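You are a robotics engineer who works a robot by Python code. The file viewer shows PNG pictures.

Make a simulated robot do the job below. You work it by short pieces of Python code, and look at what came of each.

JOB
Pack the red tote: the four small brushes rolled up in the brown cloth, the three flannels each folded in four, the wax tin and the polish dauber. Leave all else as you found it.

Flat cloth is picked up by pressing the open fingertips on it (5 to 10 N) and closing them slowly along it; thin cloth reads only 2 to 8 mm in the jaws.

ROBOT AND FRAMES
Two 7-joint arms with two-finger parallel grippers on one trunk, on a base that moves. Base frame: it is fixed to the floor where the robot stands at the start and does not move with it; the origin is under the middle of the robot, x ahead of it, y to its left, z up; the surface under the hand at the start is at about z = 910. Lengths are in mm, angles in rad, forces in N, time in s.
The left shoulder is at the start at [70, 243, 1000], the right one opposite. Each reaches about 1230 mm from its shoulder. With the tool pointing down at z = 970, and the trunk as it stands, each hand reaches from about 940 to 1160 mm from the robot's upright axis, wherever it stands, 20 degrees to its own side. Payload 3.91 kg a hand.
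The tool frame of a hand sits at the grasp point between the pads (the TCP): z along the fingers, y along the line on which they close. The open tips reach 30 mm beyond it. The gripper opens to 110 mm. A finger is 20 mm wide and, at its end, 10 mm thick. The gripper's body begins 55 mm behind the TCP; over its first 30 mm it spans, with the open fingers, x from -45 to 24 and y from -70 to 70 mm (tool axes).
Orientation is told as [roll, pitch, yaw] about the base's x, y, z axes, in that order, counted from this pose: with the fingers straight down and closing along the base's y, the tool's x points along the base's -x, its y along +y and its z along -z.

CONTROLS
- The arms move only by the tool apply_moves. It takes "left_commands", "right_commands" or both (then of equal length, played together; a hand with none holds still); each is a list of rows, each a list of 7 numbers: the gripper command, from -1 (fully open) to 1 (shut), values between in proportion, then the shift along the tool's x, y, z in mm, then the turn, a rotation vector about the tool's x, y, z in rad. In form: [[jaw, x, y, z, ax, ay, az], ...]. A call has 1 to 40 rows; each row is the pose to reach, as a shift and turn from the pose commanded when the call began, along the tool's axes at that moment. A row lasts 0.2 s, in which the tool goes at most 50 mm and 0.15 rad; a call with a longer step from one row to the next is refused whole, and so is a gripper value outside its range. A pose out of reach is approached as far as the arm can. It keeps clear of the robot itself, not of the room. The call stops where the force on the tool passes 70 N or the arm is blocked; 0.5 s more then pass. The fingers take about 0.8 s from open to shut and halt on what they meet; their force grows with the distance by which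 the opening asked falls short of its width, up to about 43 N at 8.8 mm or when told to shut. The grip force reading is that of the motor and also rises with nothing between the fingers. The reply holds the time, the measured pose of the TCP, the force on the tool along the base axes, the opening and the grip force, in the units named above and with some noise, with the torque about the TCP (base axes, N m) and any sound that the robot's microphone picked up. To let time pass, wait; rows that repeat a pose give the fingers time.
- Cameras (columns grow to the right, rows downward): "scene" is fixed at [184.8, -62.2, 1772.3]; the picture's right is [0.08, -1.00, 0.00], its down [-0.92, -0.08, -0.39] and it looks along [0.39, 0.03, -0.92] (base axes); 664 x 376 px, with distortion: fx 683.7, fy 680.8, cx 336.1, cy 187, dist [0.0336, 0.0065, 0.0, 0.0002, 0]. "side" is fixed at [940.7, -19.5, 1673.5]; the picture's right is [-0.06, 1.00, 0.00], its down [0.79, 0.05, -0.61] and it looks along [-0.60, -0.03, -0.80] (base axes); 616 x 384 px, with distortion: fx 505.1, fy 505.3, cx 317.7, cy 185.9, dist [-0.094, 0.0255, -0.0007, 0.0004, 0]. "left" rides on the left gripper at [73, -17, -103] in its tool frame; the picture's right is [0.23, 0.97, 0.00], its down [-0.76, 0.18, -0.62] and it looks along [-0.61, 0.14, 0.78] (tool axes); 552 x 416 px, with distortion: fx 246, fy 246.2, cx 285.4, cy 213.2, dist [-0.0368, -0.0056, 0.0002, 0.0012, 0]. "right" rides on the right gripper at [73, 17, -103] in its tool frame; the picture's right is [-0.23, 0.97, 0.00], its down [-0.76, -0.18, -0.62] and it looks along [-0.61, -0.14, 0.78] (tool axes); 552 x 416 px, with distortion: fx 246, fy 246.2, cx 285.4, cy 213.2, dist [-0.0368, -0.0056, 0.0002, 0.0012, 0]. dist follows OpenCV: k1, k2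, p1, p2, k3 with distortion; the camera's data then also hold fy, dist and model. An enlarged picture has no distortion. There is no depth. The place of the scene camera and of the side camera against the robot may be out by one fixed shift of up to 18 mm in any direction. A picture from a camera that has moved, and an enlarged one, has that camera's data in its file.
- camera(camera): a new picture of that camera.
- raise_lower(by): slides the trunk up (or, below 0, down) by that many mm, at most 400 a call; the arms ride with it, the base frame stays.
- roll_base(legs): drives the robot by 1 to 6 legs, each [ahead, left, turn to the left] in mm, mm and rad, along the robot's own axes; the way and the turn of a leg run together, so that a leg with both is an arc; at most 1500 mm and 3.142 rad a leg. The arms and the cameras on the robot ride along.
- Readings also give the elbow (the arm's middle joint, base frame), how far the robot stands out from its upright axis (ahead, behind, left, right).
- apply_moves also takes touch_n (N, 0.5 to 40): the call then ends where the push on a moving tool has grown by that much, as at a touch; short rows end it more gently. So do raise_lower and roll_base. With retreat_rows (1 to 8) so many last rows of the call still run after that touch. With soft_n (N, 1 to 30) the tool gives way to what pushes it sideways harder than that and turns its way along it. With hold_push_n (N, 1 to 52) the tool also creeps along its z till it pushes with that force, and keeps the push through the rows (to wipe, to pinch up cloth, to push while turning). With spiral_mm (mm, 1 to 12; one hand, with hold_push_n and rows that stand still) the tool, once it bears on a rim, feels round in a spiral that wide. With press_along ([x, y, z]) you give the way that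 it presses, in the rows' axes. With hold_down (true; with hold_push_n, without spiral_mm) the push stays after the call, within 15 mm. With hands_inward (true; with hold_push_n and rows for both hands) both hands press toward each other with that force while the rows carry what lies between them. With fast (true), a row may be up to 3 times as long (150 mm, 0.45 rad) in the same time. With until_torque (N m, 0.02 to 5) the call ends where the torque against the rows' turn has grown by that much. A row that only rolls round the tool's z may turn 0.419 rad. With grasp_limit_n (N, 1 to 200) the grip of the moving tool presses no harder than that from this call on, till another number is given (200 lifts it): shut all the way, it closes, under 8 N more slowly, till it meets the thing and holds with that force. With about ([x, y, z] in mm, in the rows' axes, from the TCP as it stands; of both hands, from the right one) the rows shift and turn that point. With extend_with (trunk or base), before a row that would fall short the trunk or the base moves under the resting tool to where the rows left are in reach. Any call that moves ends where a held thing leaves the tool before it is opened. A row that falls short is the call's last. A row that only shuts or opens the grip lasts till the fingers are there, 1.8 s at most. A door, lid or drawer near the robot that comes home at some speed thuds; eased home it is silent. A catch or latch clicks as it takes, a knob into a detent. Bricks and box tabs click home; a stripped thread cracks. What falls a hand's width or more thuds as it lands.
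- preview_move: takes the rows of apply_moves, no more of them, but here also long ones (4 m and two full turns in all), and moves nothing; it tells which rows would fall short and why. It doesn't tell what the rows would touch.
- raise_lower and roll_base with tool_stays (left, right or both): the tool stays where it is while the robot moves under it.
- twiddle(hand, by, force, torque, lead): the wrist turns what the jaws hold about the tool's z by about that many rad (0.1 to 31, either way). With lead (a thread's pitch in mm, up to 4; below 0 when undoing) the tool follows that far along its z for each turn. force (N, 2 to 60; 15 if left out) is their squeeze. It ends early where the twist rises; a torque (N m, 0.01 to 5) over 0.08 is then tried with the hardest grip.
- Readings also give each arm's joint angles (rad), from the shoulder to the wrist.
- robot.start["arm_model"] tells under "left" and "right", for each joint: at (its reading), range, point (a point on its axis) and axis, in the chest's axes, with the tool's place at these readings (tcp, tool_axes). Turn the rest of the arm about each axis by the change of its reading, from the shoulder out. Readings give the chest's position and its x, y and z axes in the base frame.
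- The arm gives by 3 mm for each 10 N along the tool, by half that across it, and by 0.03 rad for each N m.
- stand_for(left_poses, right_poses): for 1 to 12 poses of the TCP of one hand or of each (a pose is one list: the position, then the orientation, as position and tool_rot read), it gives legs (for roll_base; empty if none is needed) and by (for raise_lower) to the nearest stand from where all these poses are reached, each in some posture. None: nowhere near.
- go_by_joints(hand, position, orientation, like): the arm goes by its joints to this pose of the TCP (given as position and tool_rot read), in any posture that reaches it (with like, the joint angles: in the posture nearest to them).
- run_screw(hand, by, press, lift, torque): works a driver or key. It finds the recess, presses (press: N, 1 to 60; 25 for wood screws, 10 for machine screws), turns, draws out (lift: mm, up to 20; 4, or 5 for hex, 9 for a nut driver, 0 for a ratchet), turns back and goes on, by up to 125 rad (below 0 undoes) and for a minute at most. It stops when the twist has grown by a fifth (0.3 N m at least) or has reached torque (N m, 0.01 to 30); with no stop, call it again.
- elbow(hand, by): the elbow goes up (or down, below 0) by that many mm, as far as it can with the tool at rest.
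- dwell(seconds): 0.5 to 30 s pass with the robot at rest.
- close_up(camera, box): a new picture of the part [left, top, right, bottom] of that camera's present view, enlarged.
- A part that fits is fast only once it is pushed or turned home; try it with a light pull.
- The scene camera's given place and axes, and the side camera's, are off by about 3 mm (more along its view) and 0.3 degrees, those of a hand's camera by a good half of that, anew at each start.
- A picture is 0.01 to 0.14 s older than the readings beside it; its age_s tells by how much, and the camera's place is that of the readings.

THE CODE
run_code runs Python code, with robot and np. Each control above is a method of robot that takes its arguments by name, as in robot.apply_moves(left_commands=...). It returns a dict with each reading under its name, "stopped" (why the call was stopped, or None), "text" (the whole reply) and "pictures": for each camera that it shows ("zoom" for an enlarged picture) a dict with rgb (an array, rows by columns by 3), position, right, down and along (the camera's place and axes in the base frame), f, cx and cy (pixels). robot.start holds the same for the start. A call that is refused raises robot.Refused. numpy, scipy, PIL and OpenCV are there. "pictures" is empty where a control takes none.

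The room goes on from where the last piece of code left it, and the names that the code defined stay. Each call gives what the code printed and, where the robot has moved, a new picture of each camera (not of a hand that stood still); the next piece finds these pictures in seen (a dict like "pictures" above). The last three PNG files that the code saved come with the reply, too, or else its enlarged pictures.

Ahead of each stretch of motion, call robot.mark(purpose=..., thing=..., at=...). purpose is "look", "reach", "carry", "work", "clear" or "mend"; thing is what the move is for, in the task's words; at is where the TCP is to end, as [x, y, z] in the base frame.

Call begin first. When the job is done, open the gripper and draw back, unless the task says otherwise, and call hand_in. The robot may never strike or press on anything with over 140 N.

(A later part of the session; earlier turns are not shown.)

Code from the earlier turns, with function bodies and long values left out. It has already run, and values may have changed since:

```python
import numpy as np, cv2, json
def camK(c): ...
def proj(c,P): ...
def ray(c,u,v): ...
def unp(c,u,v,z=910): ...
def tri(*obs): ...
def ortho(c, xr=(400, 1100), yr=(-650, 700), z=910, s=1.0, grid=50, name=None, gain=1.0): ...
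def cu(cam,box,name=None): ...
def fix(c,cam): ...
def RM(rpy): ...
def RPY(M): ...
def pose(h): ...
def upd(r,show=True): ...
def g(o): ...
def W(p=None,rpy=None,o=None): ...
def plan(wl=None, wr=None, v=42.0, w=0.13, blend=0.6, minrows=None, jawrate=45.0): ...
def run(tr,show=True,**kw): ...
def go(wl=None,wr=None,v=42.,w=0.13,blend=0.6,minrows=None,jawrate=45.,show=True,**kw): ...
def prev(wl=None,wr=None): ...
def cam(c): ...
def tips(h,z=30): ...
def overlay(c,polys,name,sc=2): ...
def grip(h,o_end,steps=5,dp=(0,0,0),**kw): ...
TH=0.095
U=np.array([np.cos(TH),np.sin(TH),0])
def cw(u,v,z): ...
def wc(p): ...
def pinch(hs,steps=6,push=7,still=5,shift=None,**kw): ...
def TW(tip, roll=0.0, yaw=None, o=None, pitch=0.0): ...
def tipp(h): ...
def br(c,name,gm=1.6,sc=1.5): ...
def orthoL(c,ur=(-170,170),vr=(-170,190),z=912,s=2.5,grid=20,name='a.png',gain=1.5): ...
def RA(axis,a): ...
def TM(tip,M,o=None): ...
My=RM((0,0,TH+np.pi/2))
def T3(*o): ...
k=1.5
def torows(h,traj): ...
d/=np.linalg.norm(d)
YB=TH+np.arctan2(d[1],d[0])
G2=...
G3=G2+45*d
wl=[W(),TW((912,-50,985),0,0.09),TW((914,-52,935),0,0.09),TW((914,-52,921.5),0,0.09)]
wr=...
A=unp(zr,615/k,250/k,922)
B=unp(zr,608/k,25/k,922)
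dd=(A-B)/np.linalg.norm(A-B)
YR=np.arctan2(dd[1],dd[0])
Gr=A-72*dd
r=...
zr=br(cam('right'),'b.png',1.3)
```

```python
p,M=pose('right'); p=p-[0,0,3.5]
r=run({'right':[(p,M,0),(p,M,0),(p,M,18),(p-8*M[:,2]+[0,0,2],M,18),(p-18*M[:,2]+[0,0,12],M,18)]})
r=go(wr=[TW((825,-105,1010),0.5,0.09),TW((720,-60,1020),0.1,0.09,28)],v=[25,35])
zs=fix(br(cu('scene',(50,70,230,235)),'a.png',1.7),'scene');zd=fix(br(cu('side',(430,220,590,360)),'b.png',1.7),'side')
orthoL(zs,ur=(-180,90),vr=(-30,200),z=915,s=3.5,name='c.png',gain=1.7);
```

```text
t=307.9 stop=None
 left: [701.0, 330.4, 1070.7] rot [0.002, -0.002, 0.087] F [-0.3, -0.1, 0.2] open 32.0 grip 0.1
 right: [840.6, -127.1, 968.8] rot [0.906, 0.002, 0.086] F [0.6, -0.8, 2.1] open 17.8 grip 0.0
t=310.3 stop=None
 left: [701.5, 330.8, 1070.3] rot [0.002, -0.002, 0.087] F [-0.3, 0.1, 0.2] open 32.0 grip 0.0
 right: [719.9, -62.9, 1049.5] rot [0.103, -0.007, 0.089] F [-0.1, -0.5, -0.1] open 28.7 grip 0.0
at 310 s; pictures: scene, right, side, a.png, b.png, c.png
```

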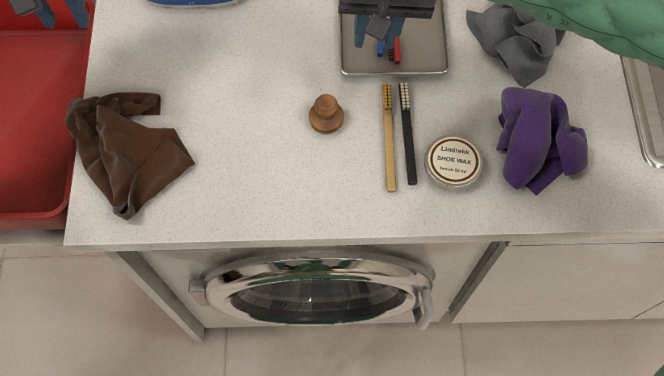

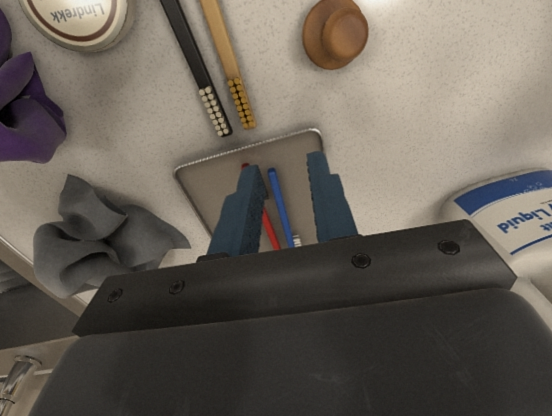

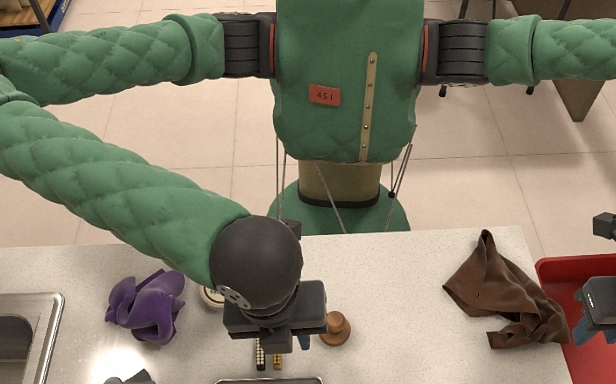

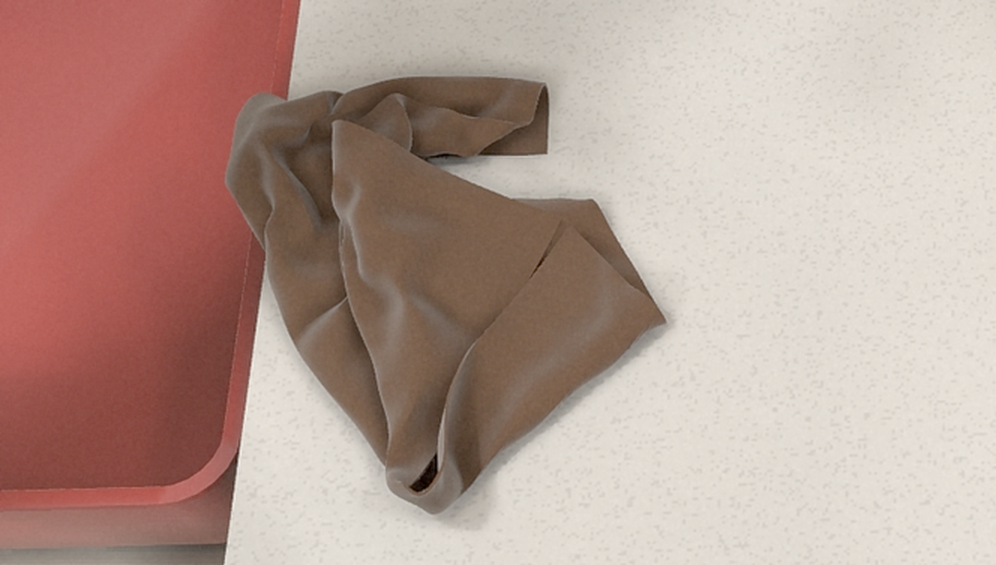

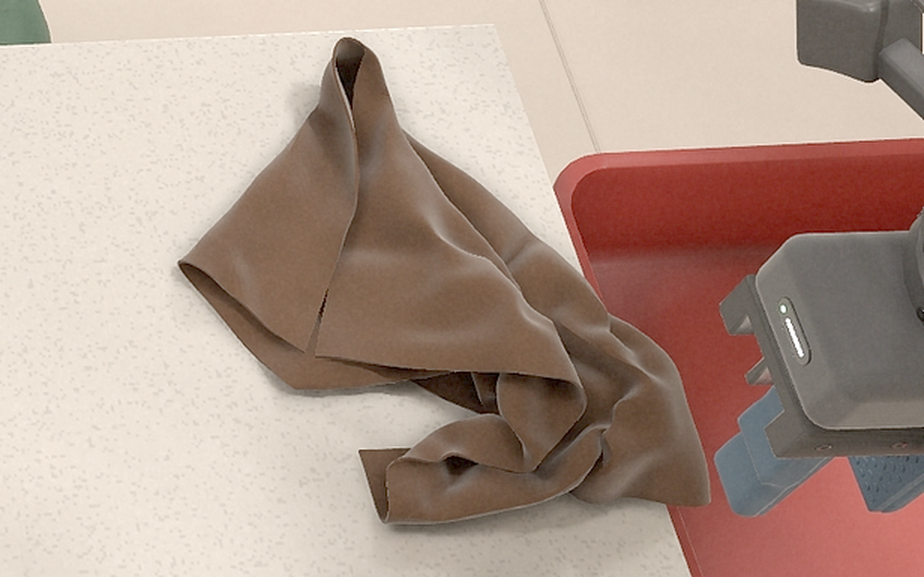

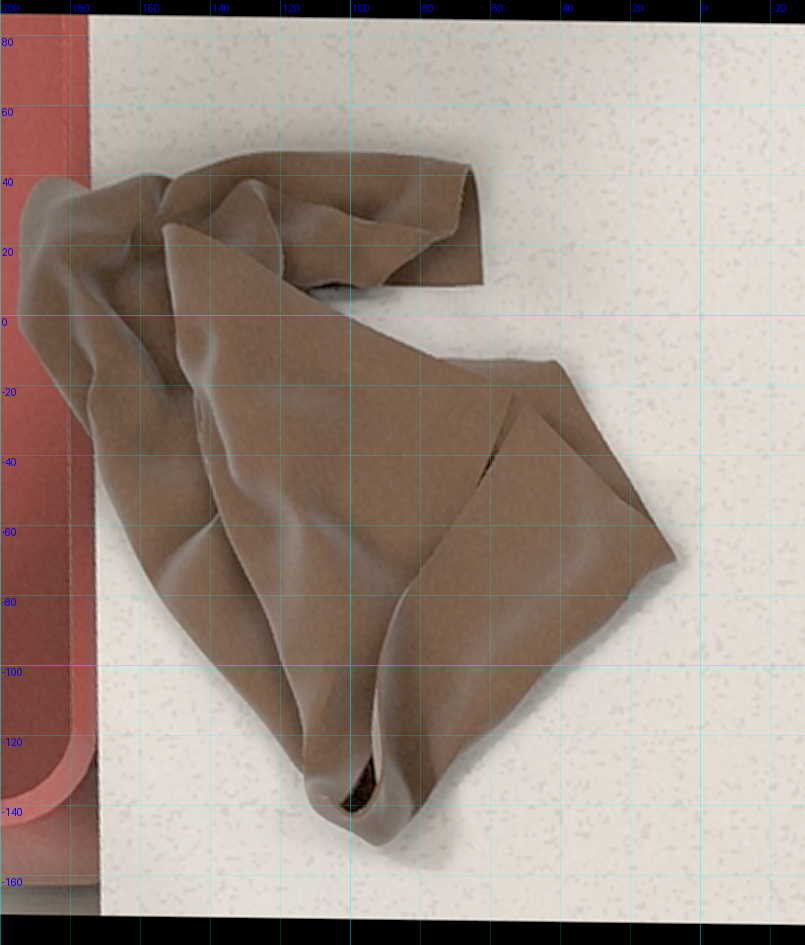

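```python
print(T3((zs,574/k,229/k),(zd,309/k,355/k)),T3((zs,562/k,222/k),(zd,316/k,356/k)))
robot.mark(purpose='mend',thing='brown cloth, corner to spread it',at=list(cw(-52,44,943)))
YR=TH-np.pi/2+0.1
r=go(wr=[TW(cw(0,-90,1010),0,-0.6,28),TW(cw(-45,30,975),0,YR),TW(cw(-53,43,940),0,YR)],v=[35,35,18])
zr=cu('right',(170,50,410,250));T=tips('right'); overlay(zr,T+[[q-[0,0,q[2]-915] for q in t] for t in T],'c.png')
```

```text
(array([-25.9,  49.7, 913.8]), array([1.8, 1.8])) (array([-24.3,  52.8, 916.5]), array([0.5, 0.5]))
t=313.8 stop=None
 left: [701.4, 330.9, 1070.2] rot [0.002, -0.002, 0.087] F [-0.1, -0.2, 0.1] open 32.0 grip 0.0
 right: [583.5, 206.1, 968.8] rot [-0.005, 0.0, -1.37] F [-0.4, -0.2, -0.2] open 28.7 grip 0.1
at 314 s; pictures: scene, right, side, c.png
```

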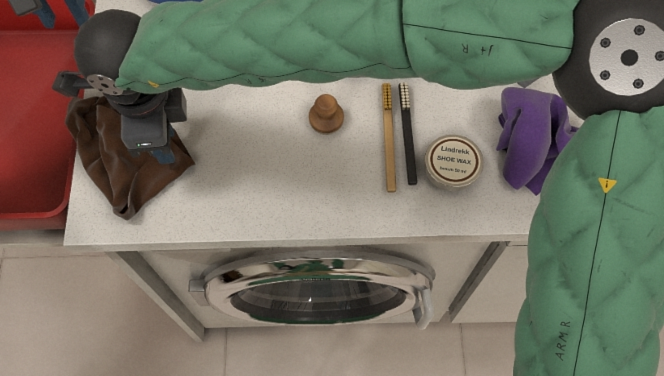

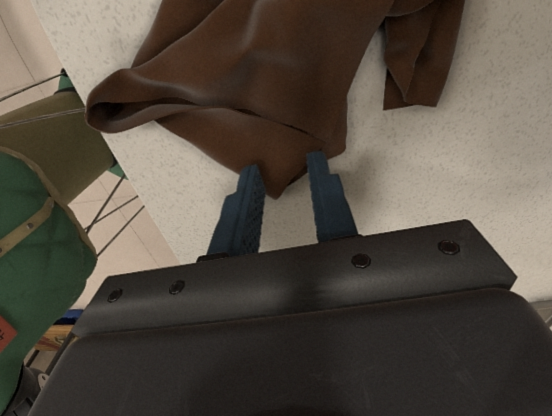

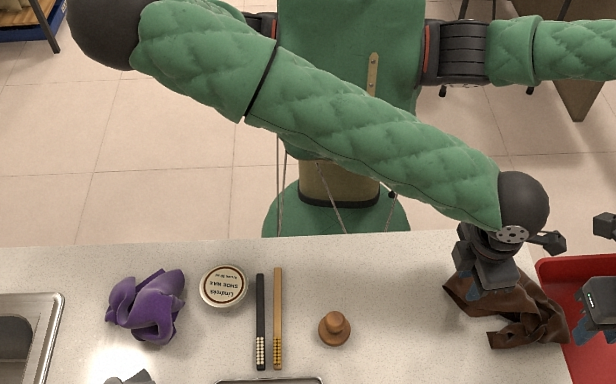

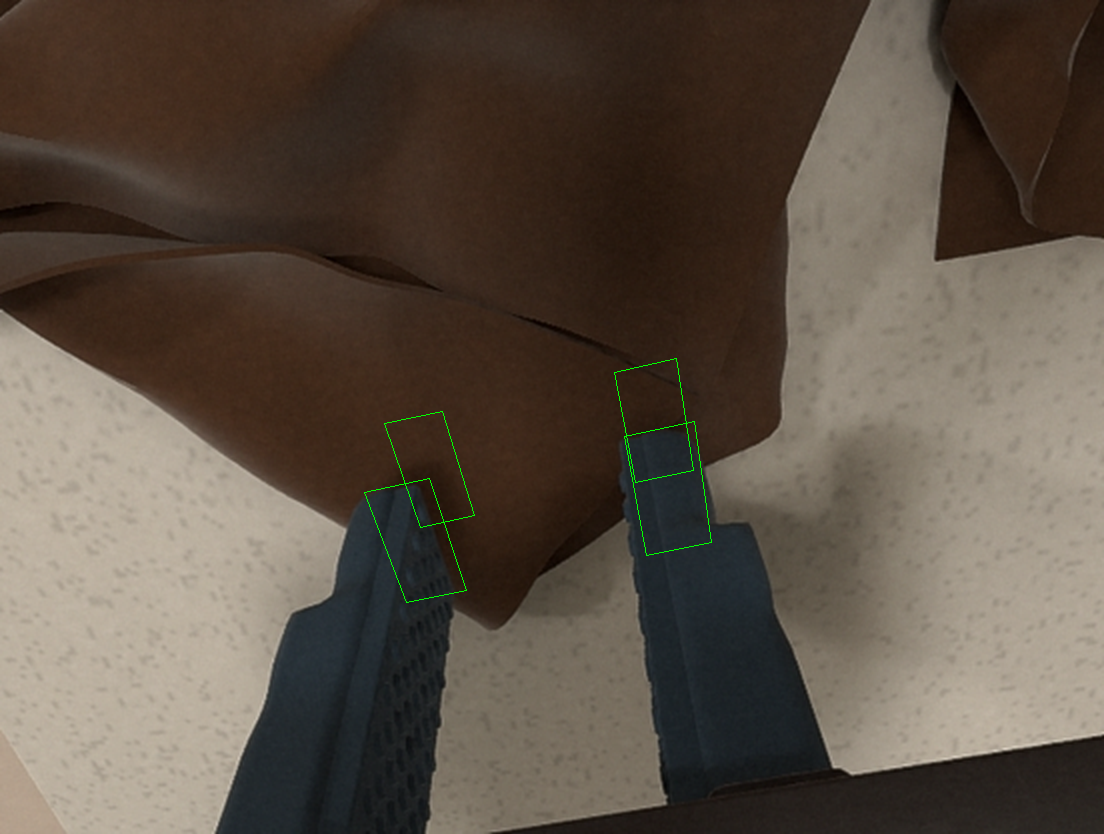

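```python
r=go(wr=[TW(cw(-56,40,917),0,YR)],v=12,blend=0.3)
r=pinch(['right'],steps=6,still=4,push=6)
if r['right_opening']>1.4:
    r=go(wr=[TW(cw(-55,25,955),0,YR),TW(cw(-35,-50,975),0,YR-0.3),TW(cw(0,-125,985),0,YR-0.6)],v=[16,24,24])
zs=fix(br(cu('scene',(50,50,330,235)),'a.png',1.7),'scene');zd=fix(br(cu('side',(340,220,590,380)),'b.png',1.7),'side')
```

```text
t=315.2 stop=None
 left: [701.3, 330.8, 1070.3] rot [0.002, -0.002, 0.087] F [-0.2, 0.1, 0.0] open 32.0 grip 0.0
 right: [581.9, 203.5, 946.9] rot [0.0, -0.004, -1.379] F [-0.3, -0.1, -0.2] open 25.7 grip 0.0
t=319.2 stop=None
 left: [701.3, 330.9, 1070.3] rot [0.002, -0.002, 0.087] F [-0.1, 0.0, 0.1] open 32.0 grip 0.0
 right: [582.0, 204.2, 942.2] rot [0.003, -0.003, -1.382] F [-0.8, 0.1, 6.2] open 0.0 grip 33.4
at 319 s; pictures: scene, right, side, a.png, b.png
```

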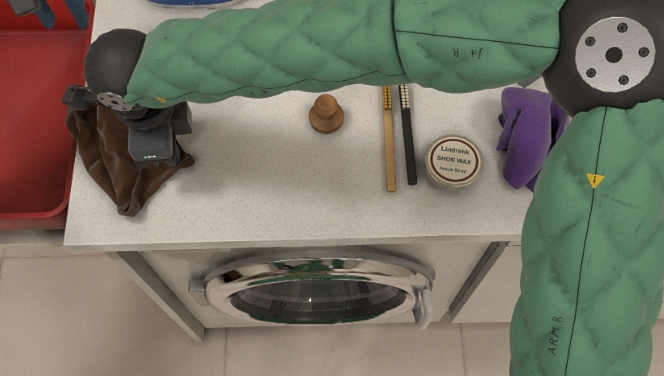

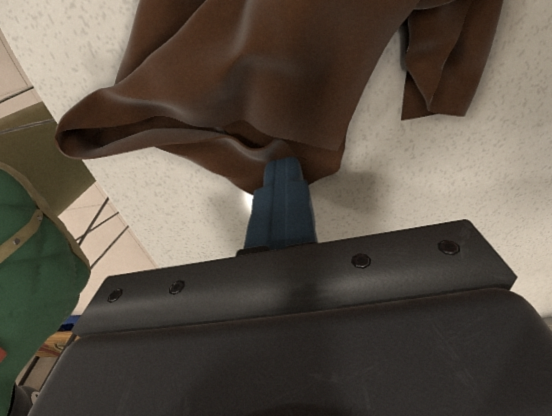

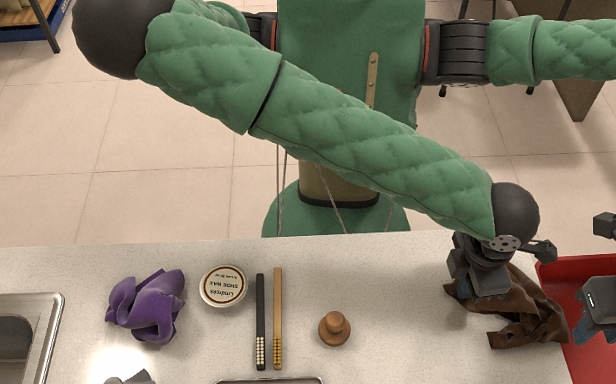

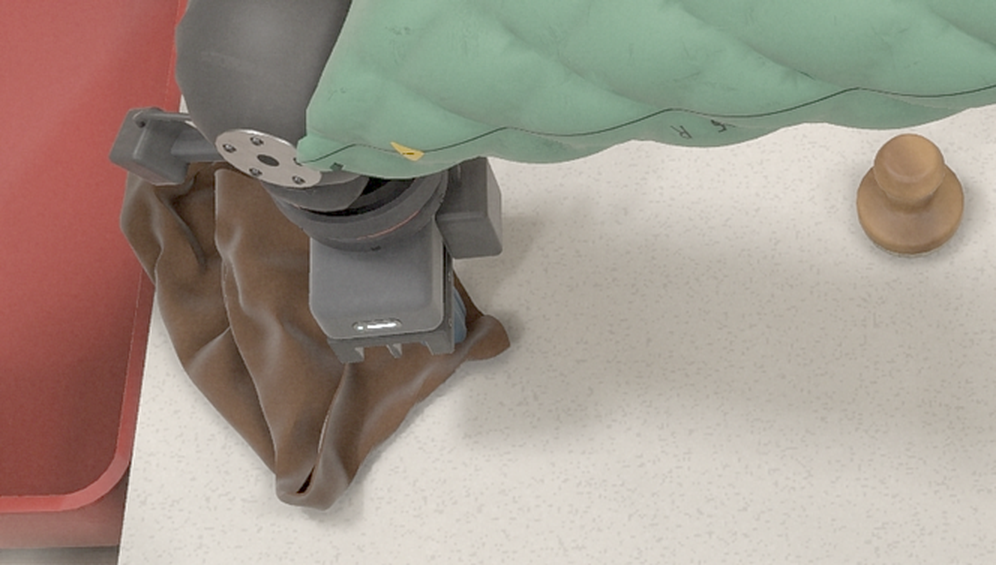

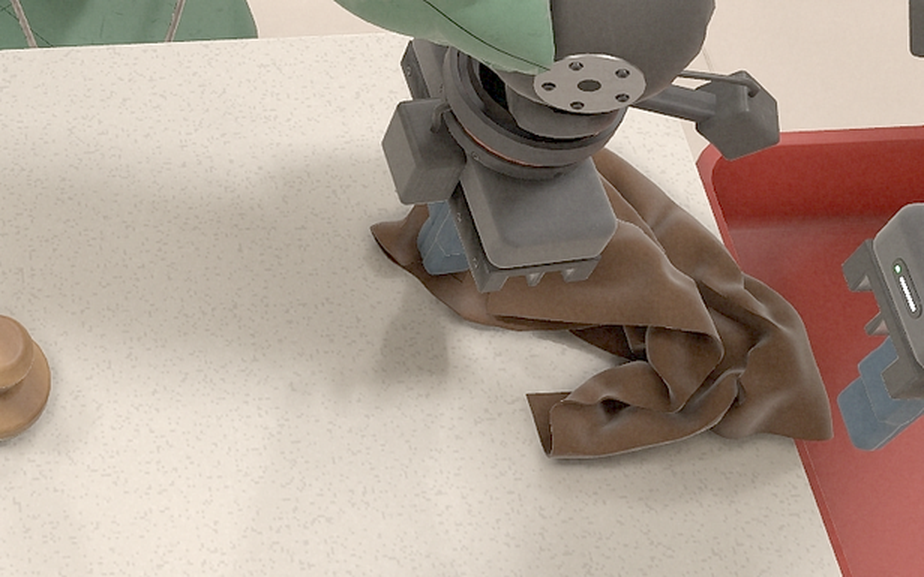

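```python
t0=wc(tipp('right'))
r=go(wr=[TW(cw(t0[0],t0[1],925),0,YR,0),TW(cw(-62,38,940),0,YR,38)],v=12,blend=0.2)
zr=br(cu('right',(170,50,410,250)),'c.png');T=tips('right'); z2_=dict(zr); z2_['rgb']=np.clip(255*(zr['rgb']/255.)**(1/1.6),0,255).astype(np.uint8); overlay(z2_,T+[[q-[0,0,q[2]-915] for q in t] for t in T],'c.png')
```

```text
t=320.3 stop=None
 left: [701.2, 331.2, 1070.4] rot [0.0, -0.002, 0.087] F [-0.1, 0.2, 0.3] open 32.0 grip 0.0
 right: [575.1, 201.4, 969.9] rot [0.002, -0.004, -1.372] F [-0.6, -0.2, -0.4] open 38.0 grip 0.0
at 320 s; pictures: scene, right, side, c.png
```

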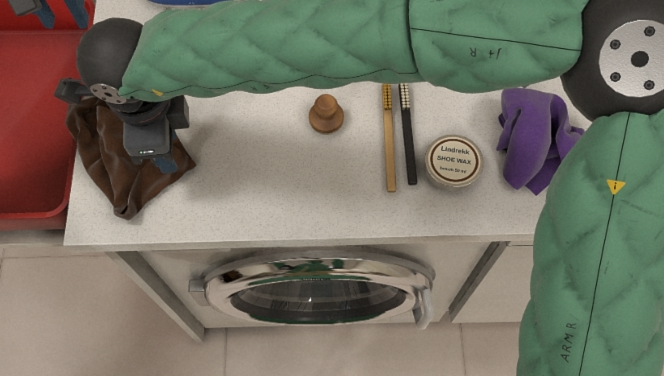

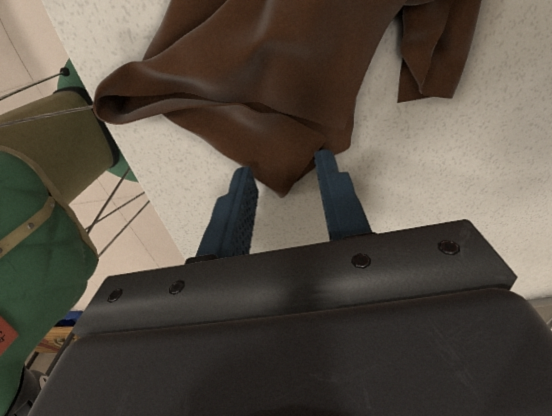

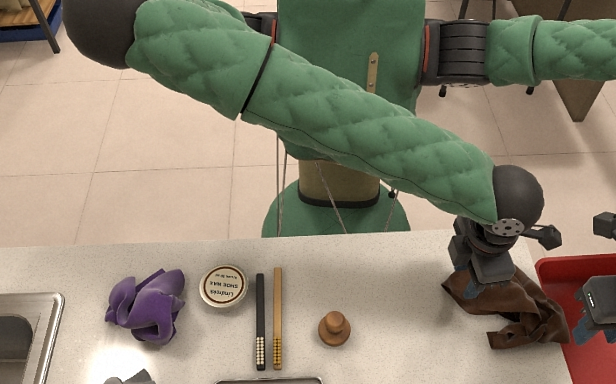

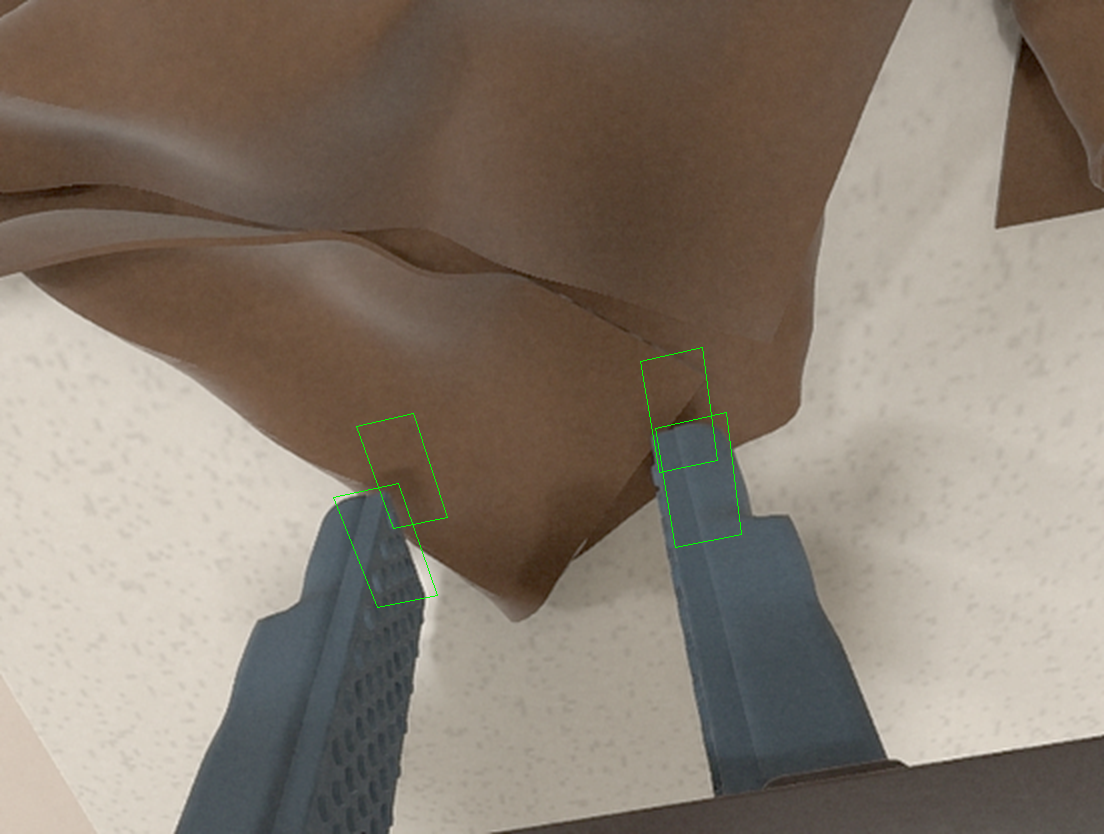

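```python
r=go(wr=[TW(cw(-66,45,917),0,YR-0.1)],v=12,blend=0.3)
r=pinch(['right'],steps=8,still=5,push=9)
zr=br(cu('right',(170,50,410,250)),'c.png')
if r['right_opening']>1.4:
    r=go(wr=[TW(cw(-60,25,955),0,YR),TW(cw(-35,-50,975),0,YR-0.3),TW(cw(0,-125,985),0,YR-0.6)],v=[16,24,24])
zs=fix(br(cu('scene',(50,50,330,235)),'a.png',1.7),'scene');zd=fix(br(cu('side',(340,220,590,380)),'b.png',1.7),'side')
```

```text
t=321.5 stop=None
 left: [701.3, 331.0, 1070.2] rot [0.002, -0.002, 0.087] F [-0.3, 0.0, 0.1] open 32.0 grip 0.1
 right: [571.5, 207.1, 946.4] rot [-0.004, 0.0, -1.477] F [-0.2, -0.6, -0.1] open 38.0 grip 0.1
t=324.8 stop=None
 left: [701.2, 330.9, 1070.3] rot [0.002, -0.002, 0.087] F [-0.4, 0.2, 0.0] open 32.0 grip 0.0
 right: [571.6, 207.0, 942.2] rot [0.002, 0.004, -1.477] F [-0.4, -0.6, 8.7] open 3.1 grip 26.3
t=327.9 stop=None
 left: [701.4, 331.2, 1070.1] rot [0.0, -0.002, 0.087] F [-0.4, -0.2, 0.2] open 32.0 grip 0.0
 right: [652.8, 45.3, 1013.5] rot [-0.005, -0.007, -1.977] F [-0.8, -0.3, -0.3] open 2.9 grip 26.1
at 328 s; pictures: scene, right, side, c.png, a.png, b.png
```

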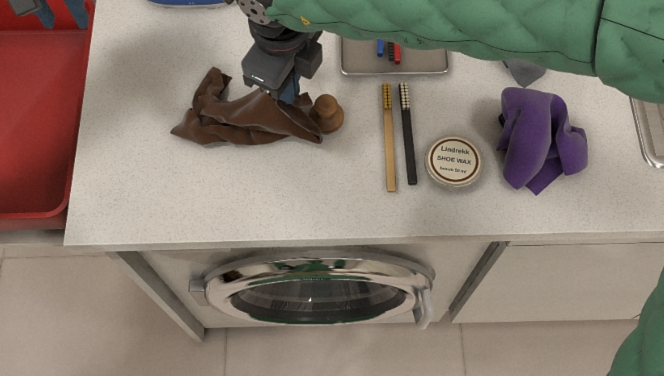

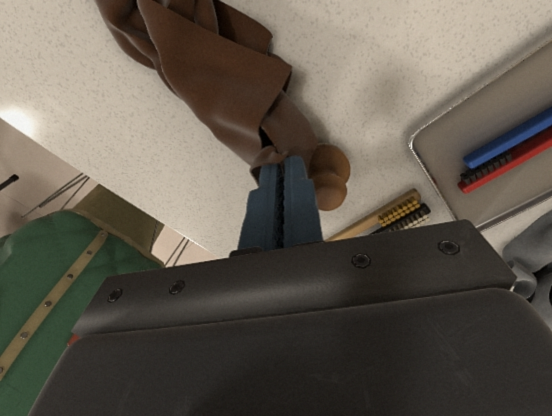

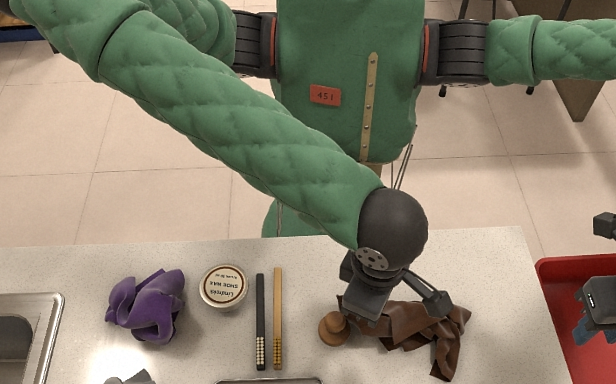

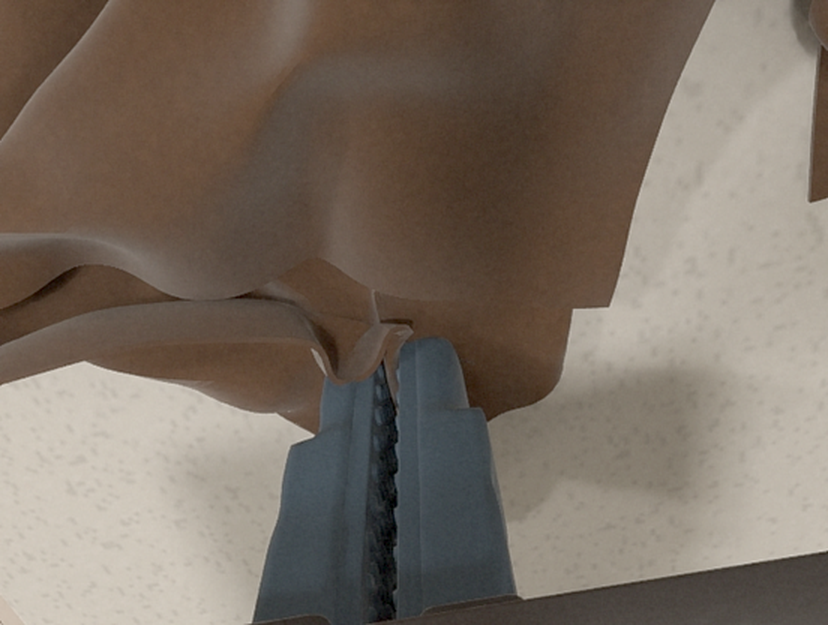

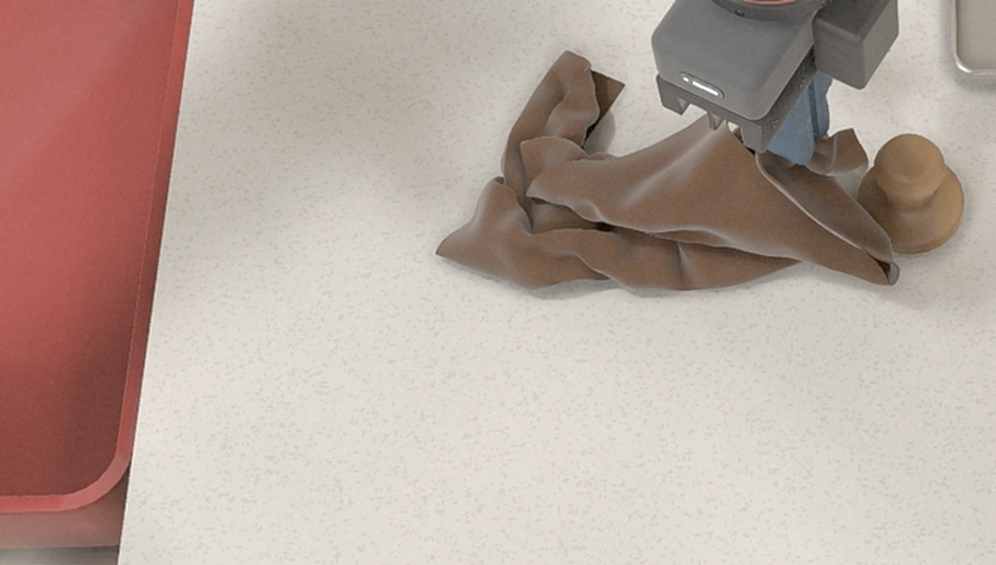

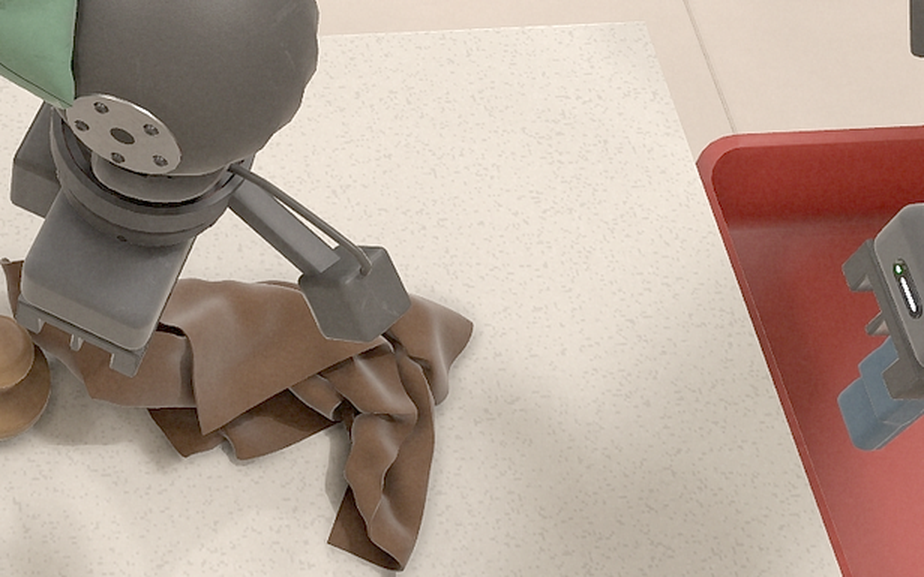

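```python
zr=br(cu('right',(100,0,360,200)),'a.png',1.7); zd=fix(br(cu('side',(330,280,480,384)),'b.png',1.7),'side'); zs=fix(br(cu('scene',(160,60,350,160)),'c.png',1.7),'scene')
```

```text
at 328 s; pictures: a.png, b.png, c.png
```

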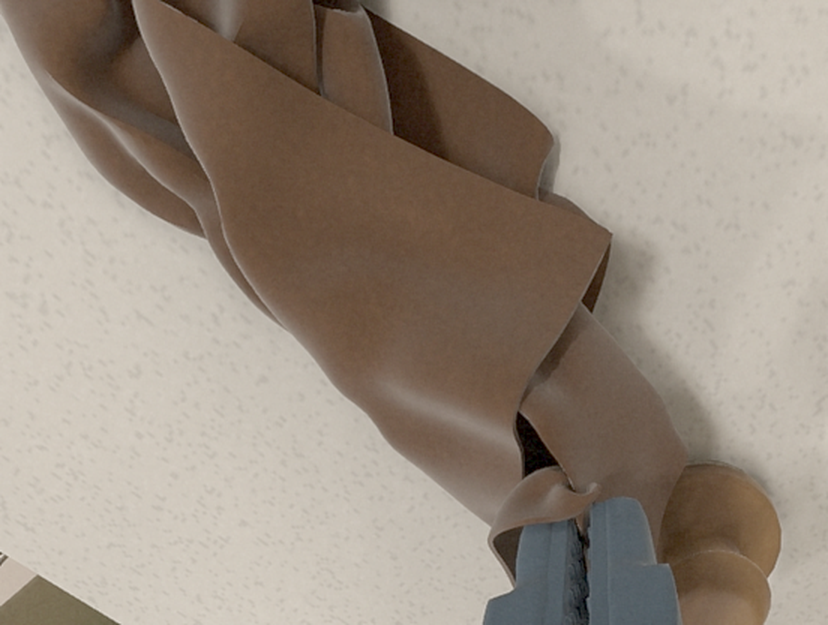

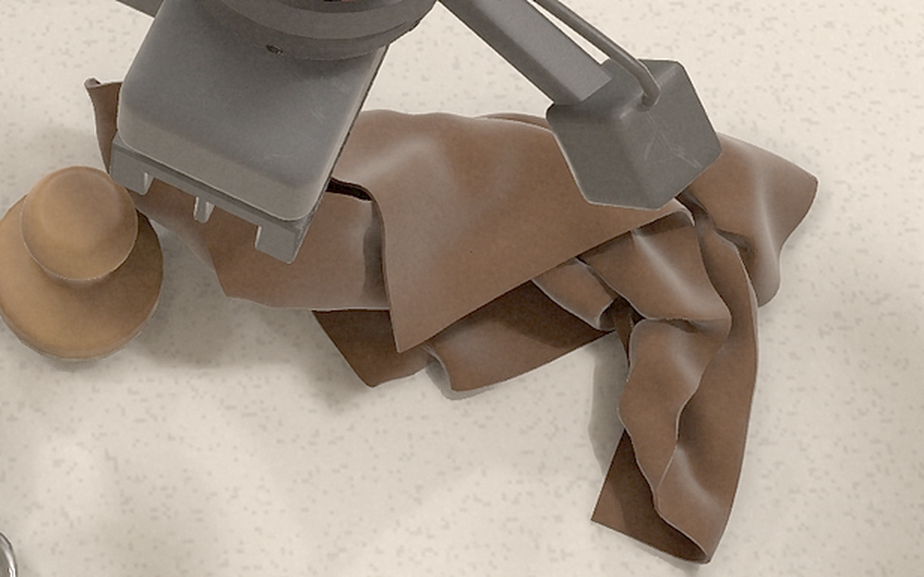

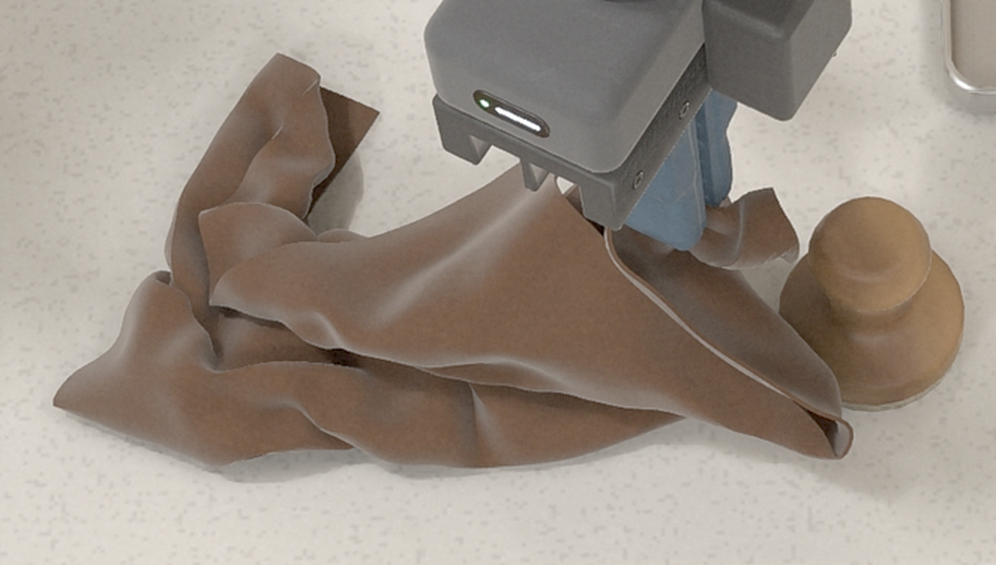

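```python
print('corner1',T3((zr,611/k,235/k),(zd,400/k,351/k)))
print('kink',T3((zr,515/k,425/k),(zd,372/k,192/k)))
print('side fold',T3((zd,675/k,200/k),(zs,215/k,300/k)))
print('corner3',T3((zd,592/k,521/k),(zs,378/k,110/k)))
print('tip4',T3((zd,817/k,180/k),(zs,55/k,405/k)))
print(wc(tipp('right')))
```

```text
corner1 (array([ 35.8, -89.6, 939. ]), array([0., 0.]))
kink (array([  3.1, -97.4, 973.7]), array([0.7, 0.7]))
side fold (array([ -4.3,  -3.6, 940.5]), array([1.8, 1.8]))
corner3 (array([ 74.5, -37. , 908.2]), array([0.4, 0.4]))
tip4 (array([-20. ,  45.5, 912.9]), array([0.3, 0.3]))
[-2.000e-01 -1.244e+02  9.835e+02]
at 328 s; pictures: none, as the robot has not moved
```

```python
ML=RA(U,-1.4)@My
wr=[TW(cw(-10,-100,1060),0,YR-0.5),TW(cw(-30,-50,1160),0,YR-0.3),TW(cw(-40,-30,1230),0,YR-0.2)]
wl=[TM(cw(20,190,1050),RA(U,-0.4)@RM((0,0,TH+0.5)),40),TM(cw(-20,180,1070),RA(U,-0.9)@RM((0,0,TH+1.1))),TM(cw(-40,170,1090),ML)]
q=robot.preview_move(left_commands=torows('left',[(a[0],a[1],30) for a in wl]),right_commands=torows('right',[(a[0],a[1],0) for a in wr]));print(q['text'])
if 'every row is in reach' in q['text']:
    r=go(wl,wr,v=30)
zl=br(cam('left'),'a.png',1.5);zs=fix(br(cu('scene',(90,0,350,230)),'b.png',1.7),'scene');zd=fix(br(cu('side',(340,150,590,380)),'c.png',1.7),'side')
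```

```text
every row is in reach
t=332.3 stop=None
 left: [581.9, 363.4, 1095.3] rot [0.016, 1.4, 1.682] F [0.2, 0.0, 0.6] open 40.0 grip 0.1
 right: [603.5, 133.5, 1259.8] rot [-0.002, 0.002, -1.578] F [-0.3, -0.5, -0.5] open 3.0 grip 26.3
at 333 s; pictures: scene, right, left, side, a.png, b.png, c.png
```

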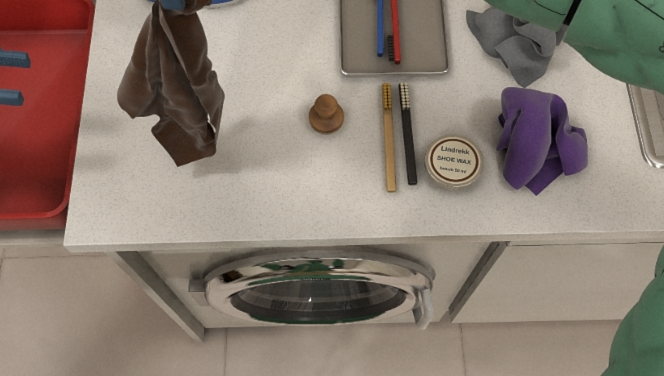

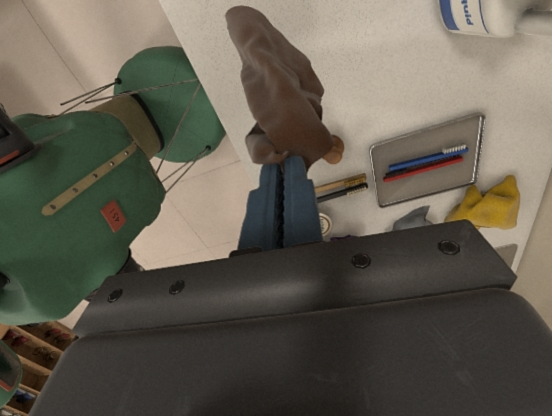

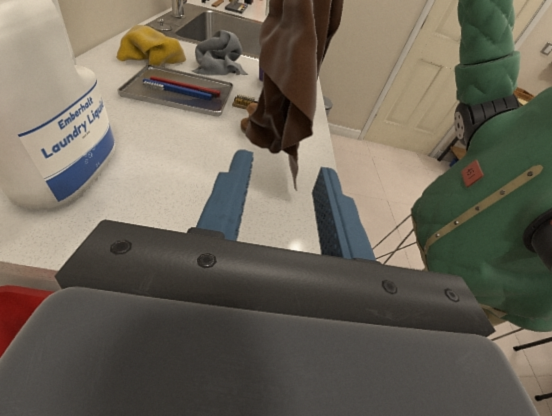

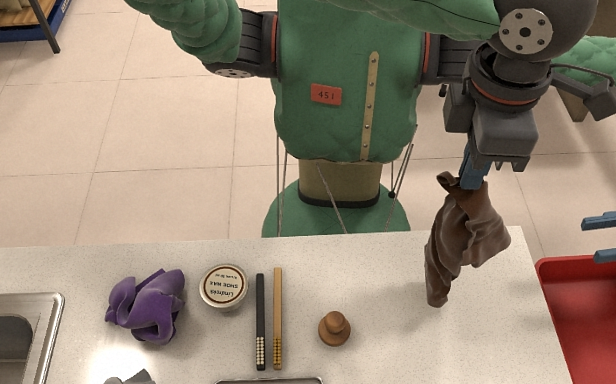

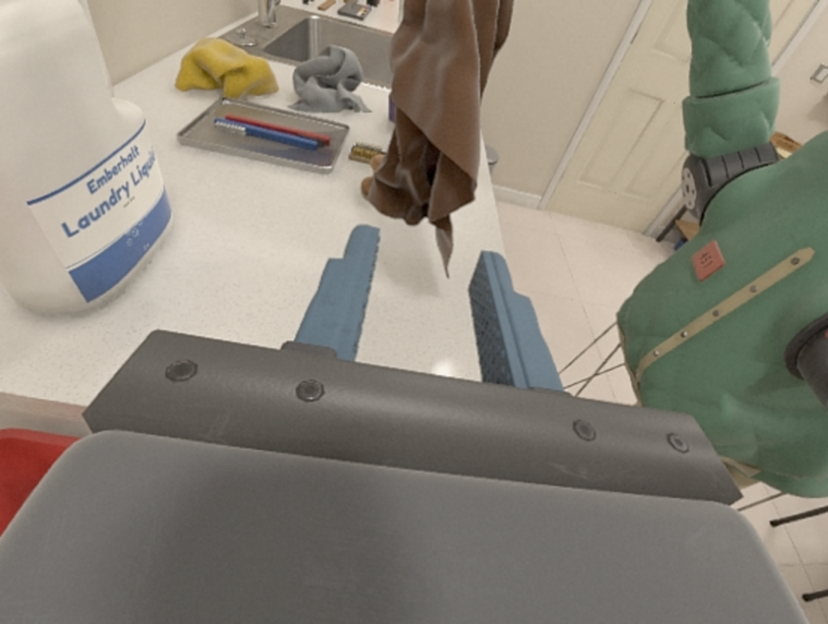

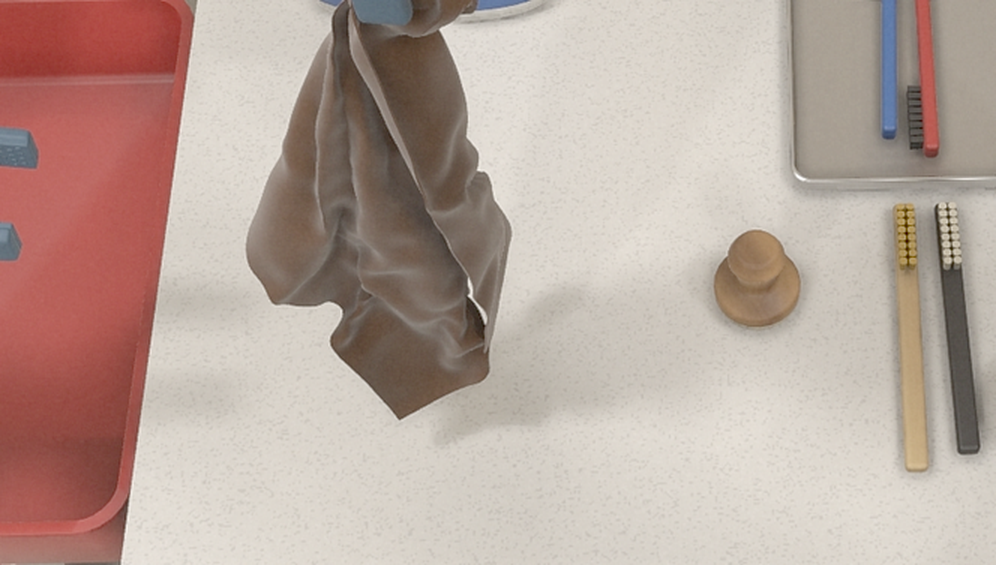

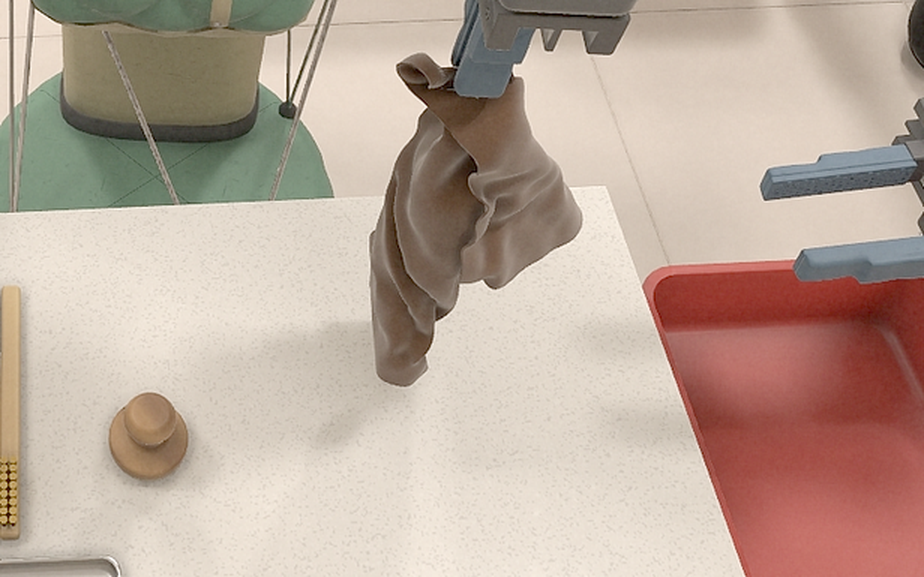

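```python
zl=br(cu('left',(200,0,400,200)),'a.png',1.7);zs=fix(br(cu('scene',(100,0,260,180)),'b.png',1.7),'scene');zd=fix(br(cu('side',(410,160,540,320)),'c.png',1.7),'side')
```

```text
at 336 s; pictures: a.png, b.png, c.png
```

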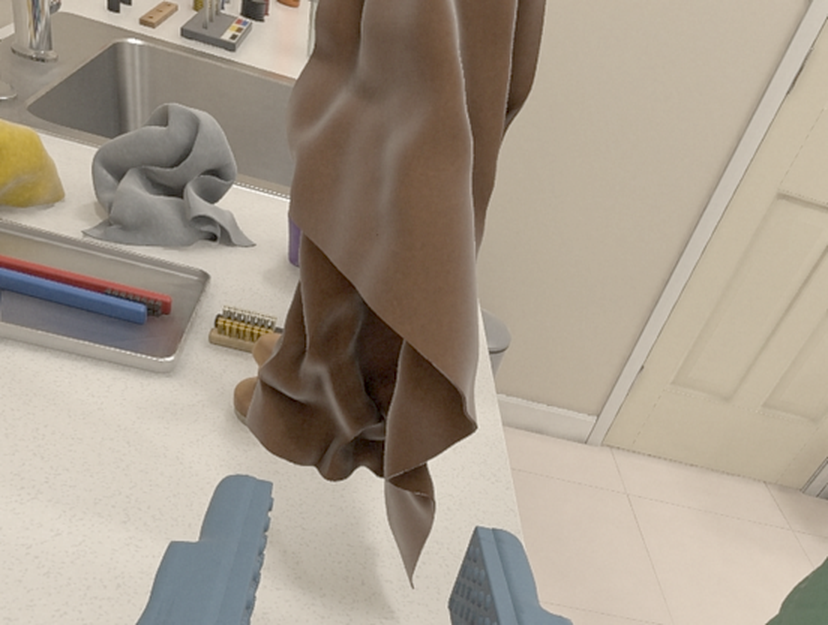

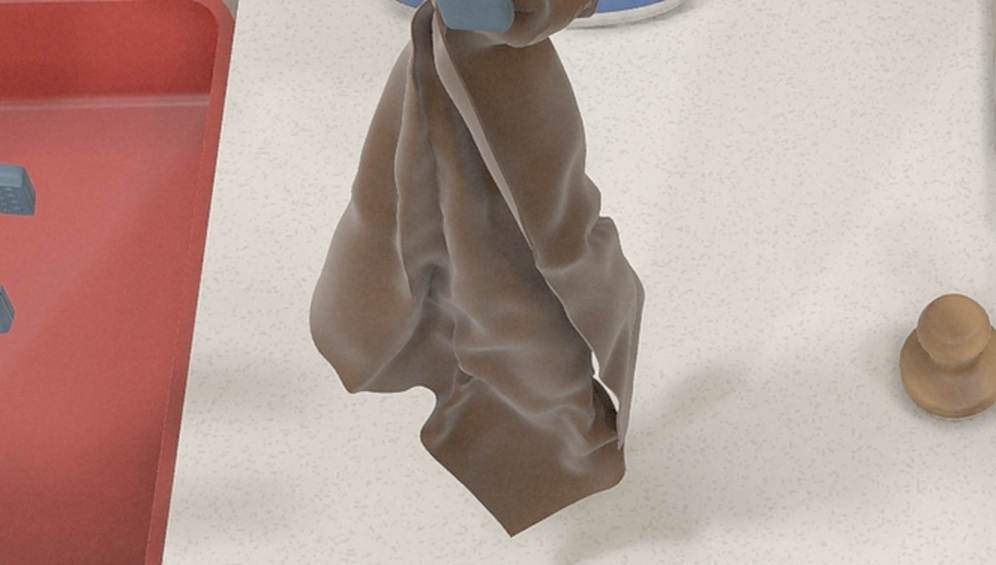

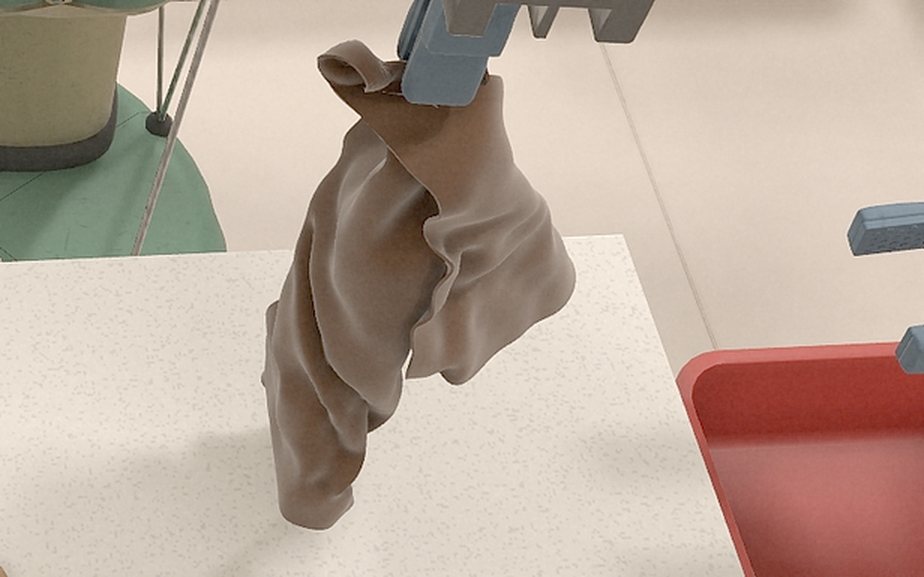

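```python
print('c3?',T3((zl,291/k,208/k),(zd,406/k,378/k)))
print('lobe tip',T3((zl,476/k,428/k),(zs,350/k,390/k)))
print('lobe tip2',T3((zl,470/k,400/k),(zd,573/k,290/k),(zs,315/k,340/k)))
print('lowest',T3((zl,413/k,587/k),(zs,511/k,536/k)))
print('fold',T3((zl,310/k,240/k),(zd,457/k,384/k)))
print('kink',T3((zl,292/k,110/k),(zd,445/k,275/k)))
zr=br(cu('right',(200,0,380,190)),'a.png',1.7)
```

```text
c3? (array([  -6.9,  -15.4, 1091. ]), array([3.8, 3.8]))
lobe tip (array([ -82.7,   52. , 1057.2]), array([0.7, 0.7]))
lobe tip2 (array([ -67.4,   65.2, 1069.2]), array([7.6, 8. , 1.8]))
lowest (array([-91.9,  13.1, 944.6]), array([1.5, 1.5]))
fold (array([ -11.7,    4.2, 1086.4]), array([1.2, 1.2]))
kink (array([ -13.9,   -5.8, 1128.3]), array([15.6, 15.6]))
at 336 s; pictures: a.png
```

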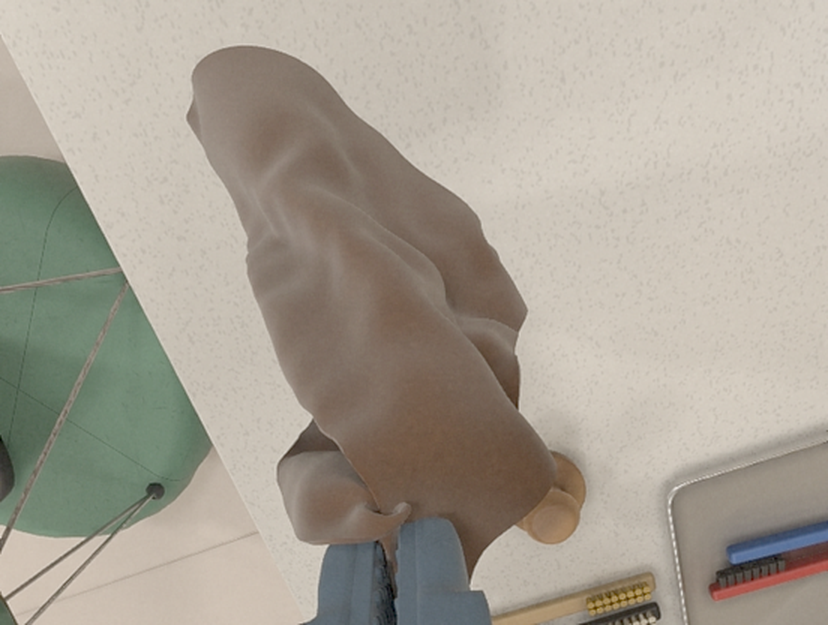

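```python
ML=RA(U,-1.2)@My
r=go([TM(cw(-80,120,1005),ML,44),TM(cw(-88,60,978),ML)],v=25)
zl=br(cu('left',(190,50,400,250)),'a.png',1.7); zs=fix(cu('scene',(120,100,240,200)),'scene'); br(zs,'b.png')
```

```text
t=338.7 stop=None
 left: [545.2, 248.9, 988.0] rot [-0.009, 1.199, 1.66] F [0.0, -0.2, 0.8] open 43.0 grip 0.0
 right: [603.4, 133.8, 1259.6] rot [-0.002, 0.002, -1.578] F [-0.5, -0.4, -0.1] open 3.0 grip 26.1
at 339 s; pictures: scene, left, side, a.png, b.png
```

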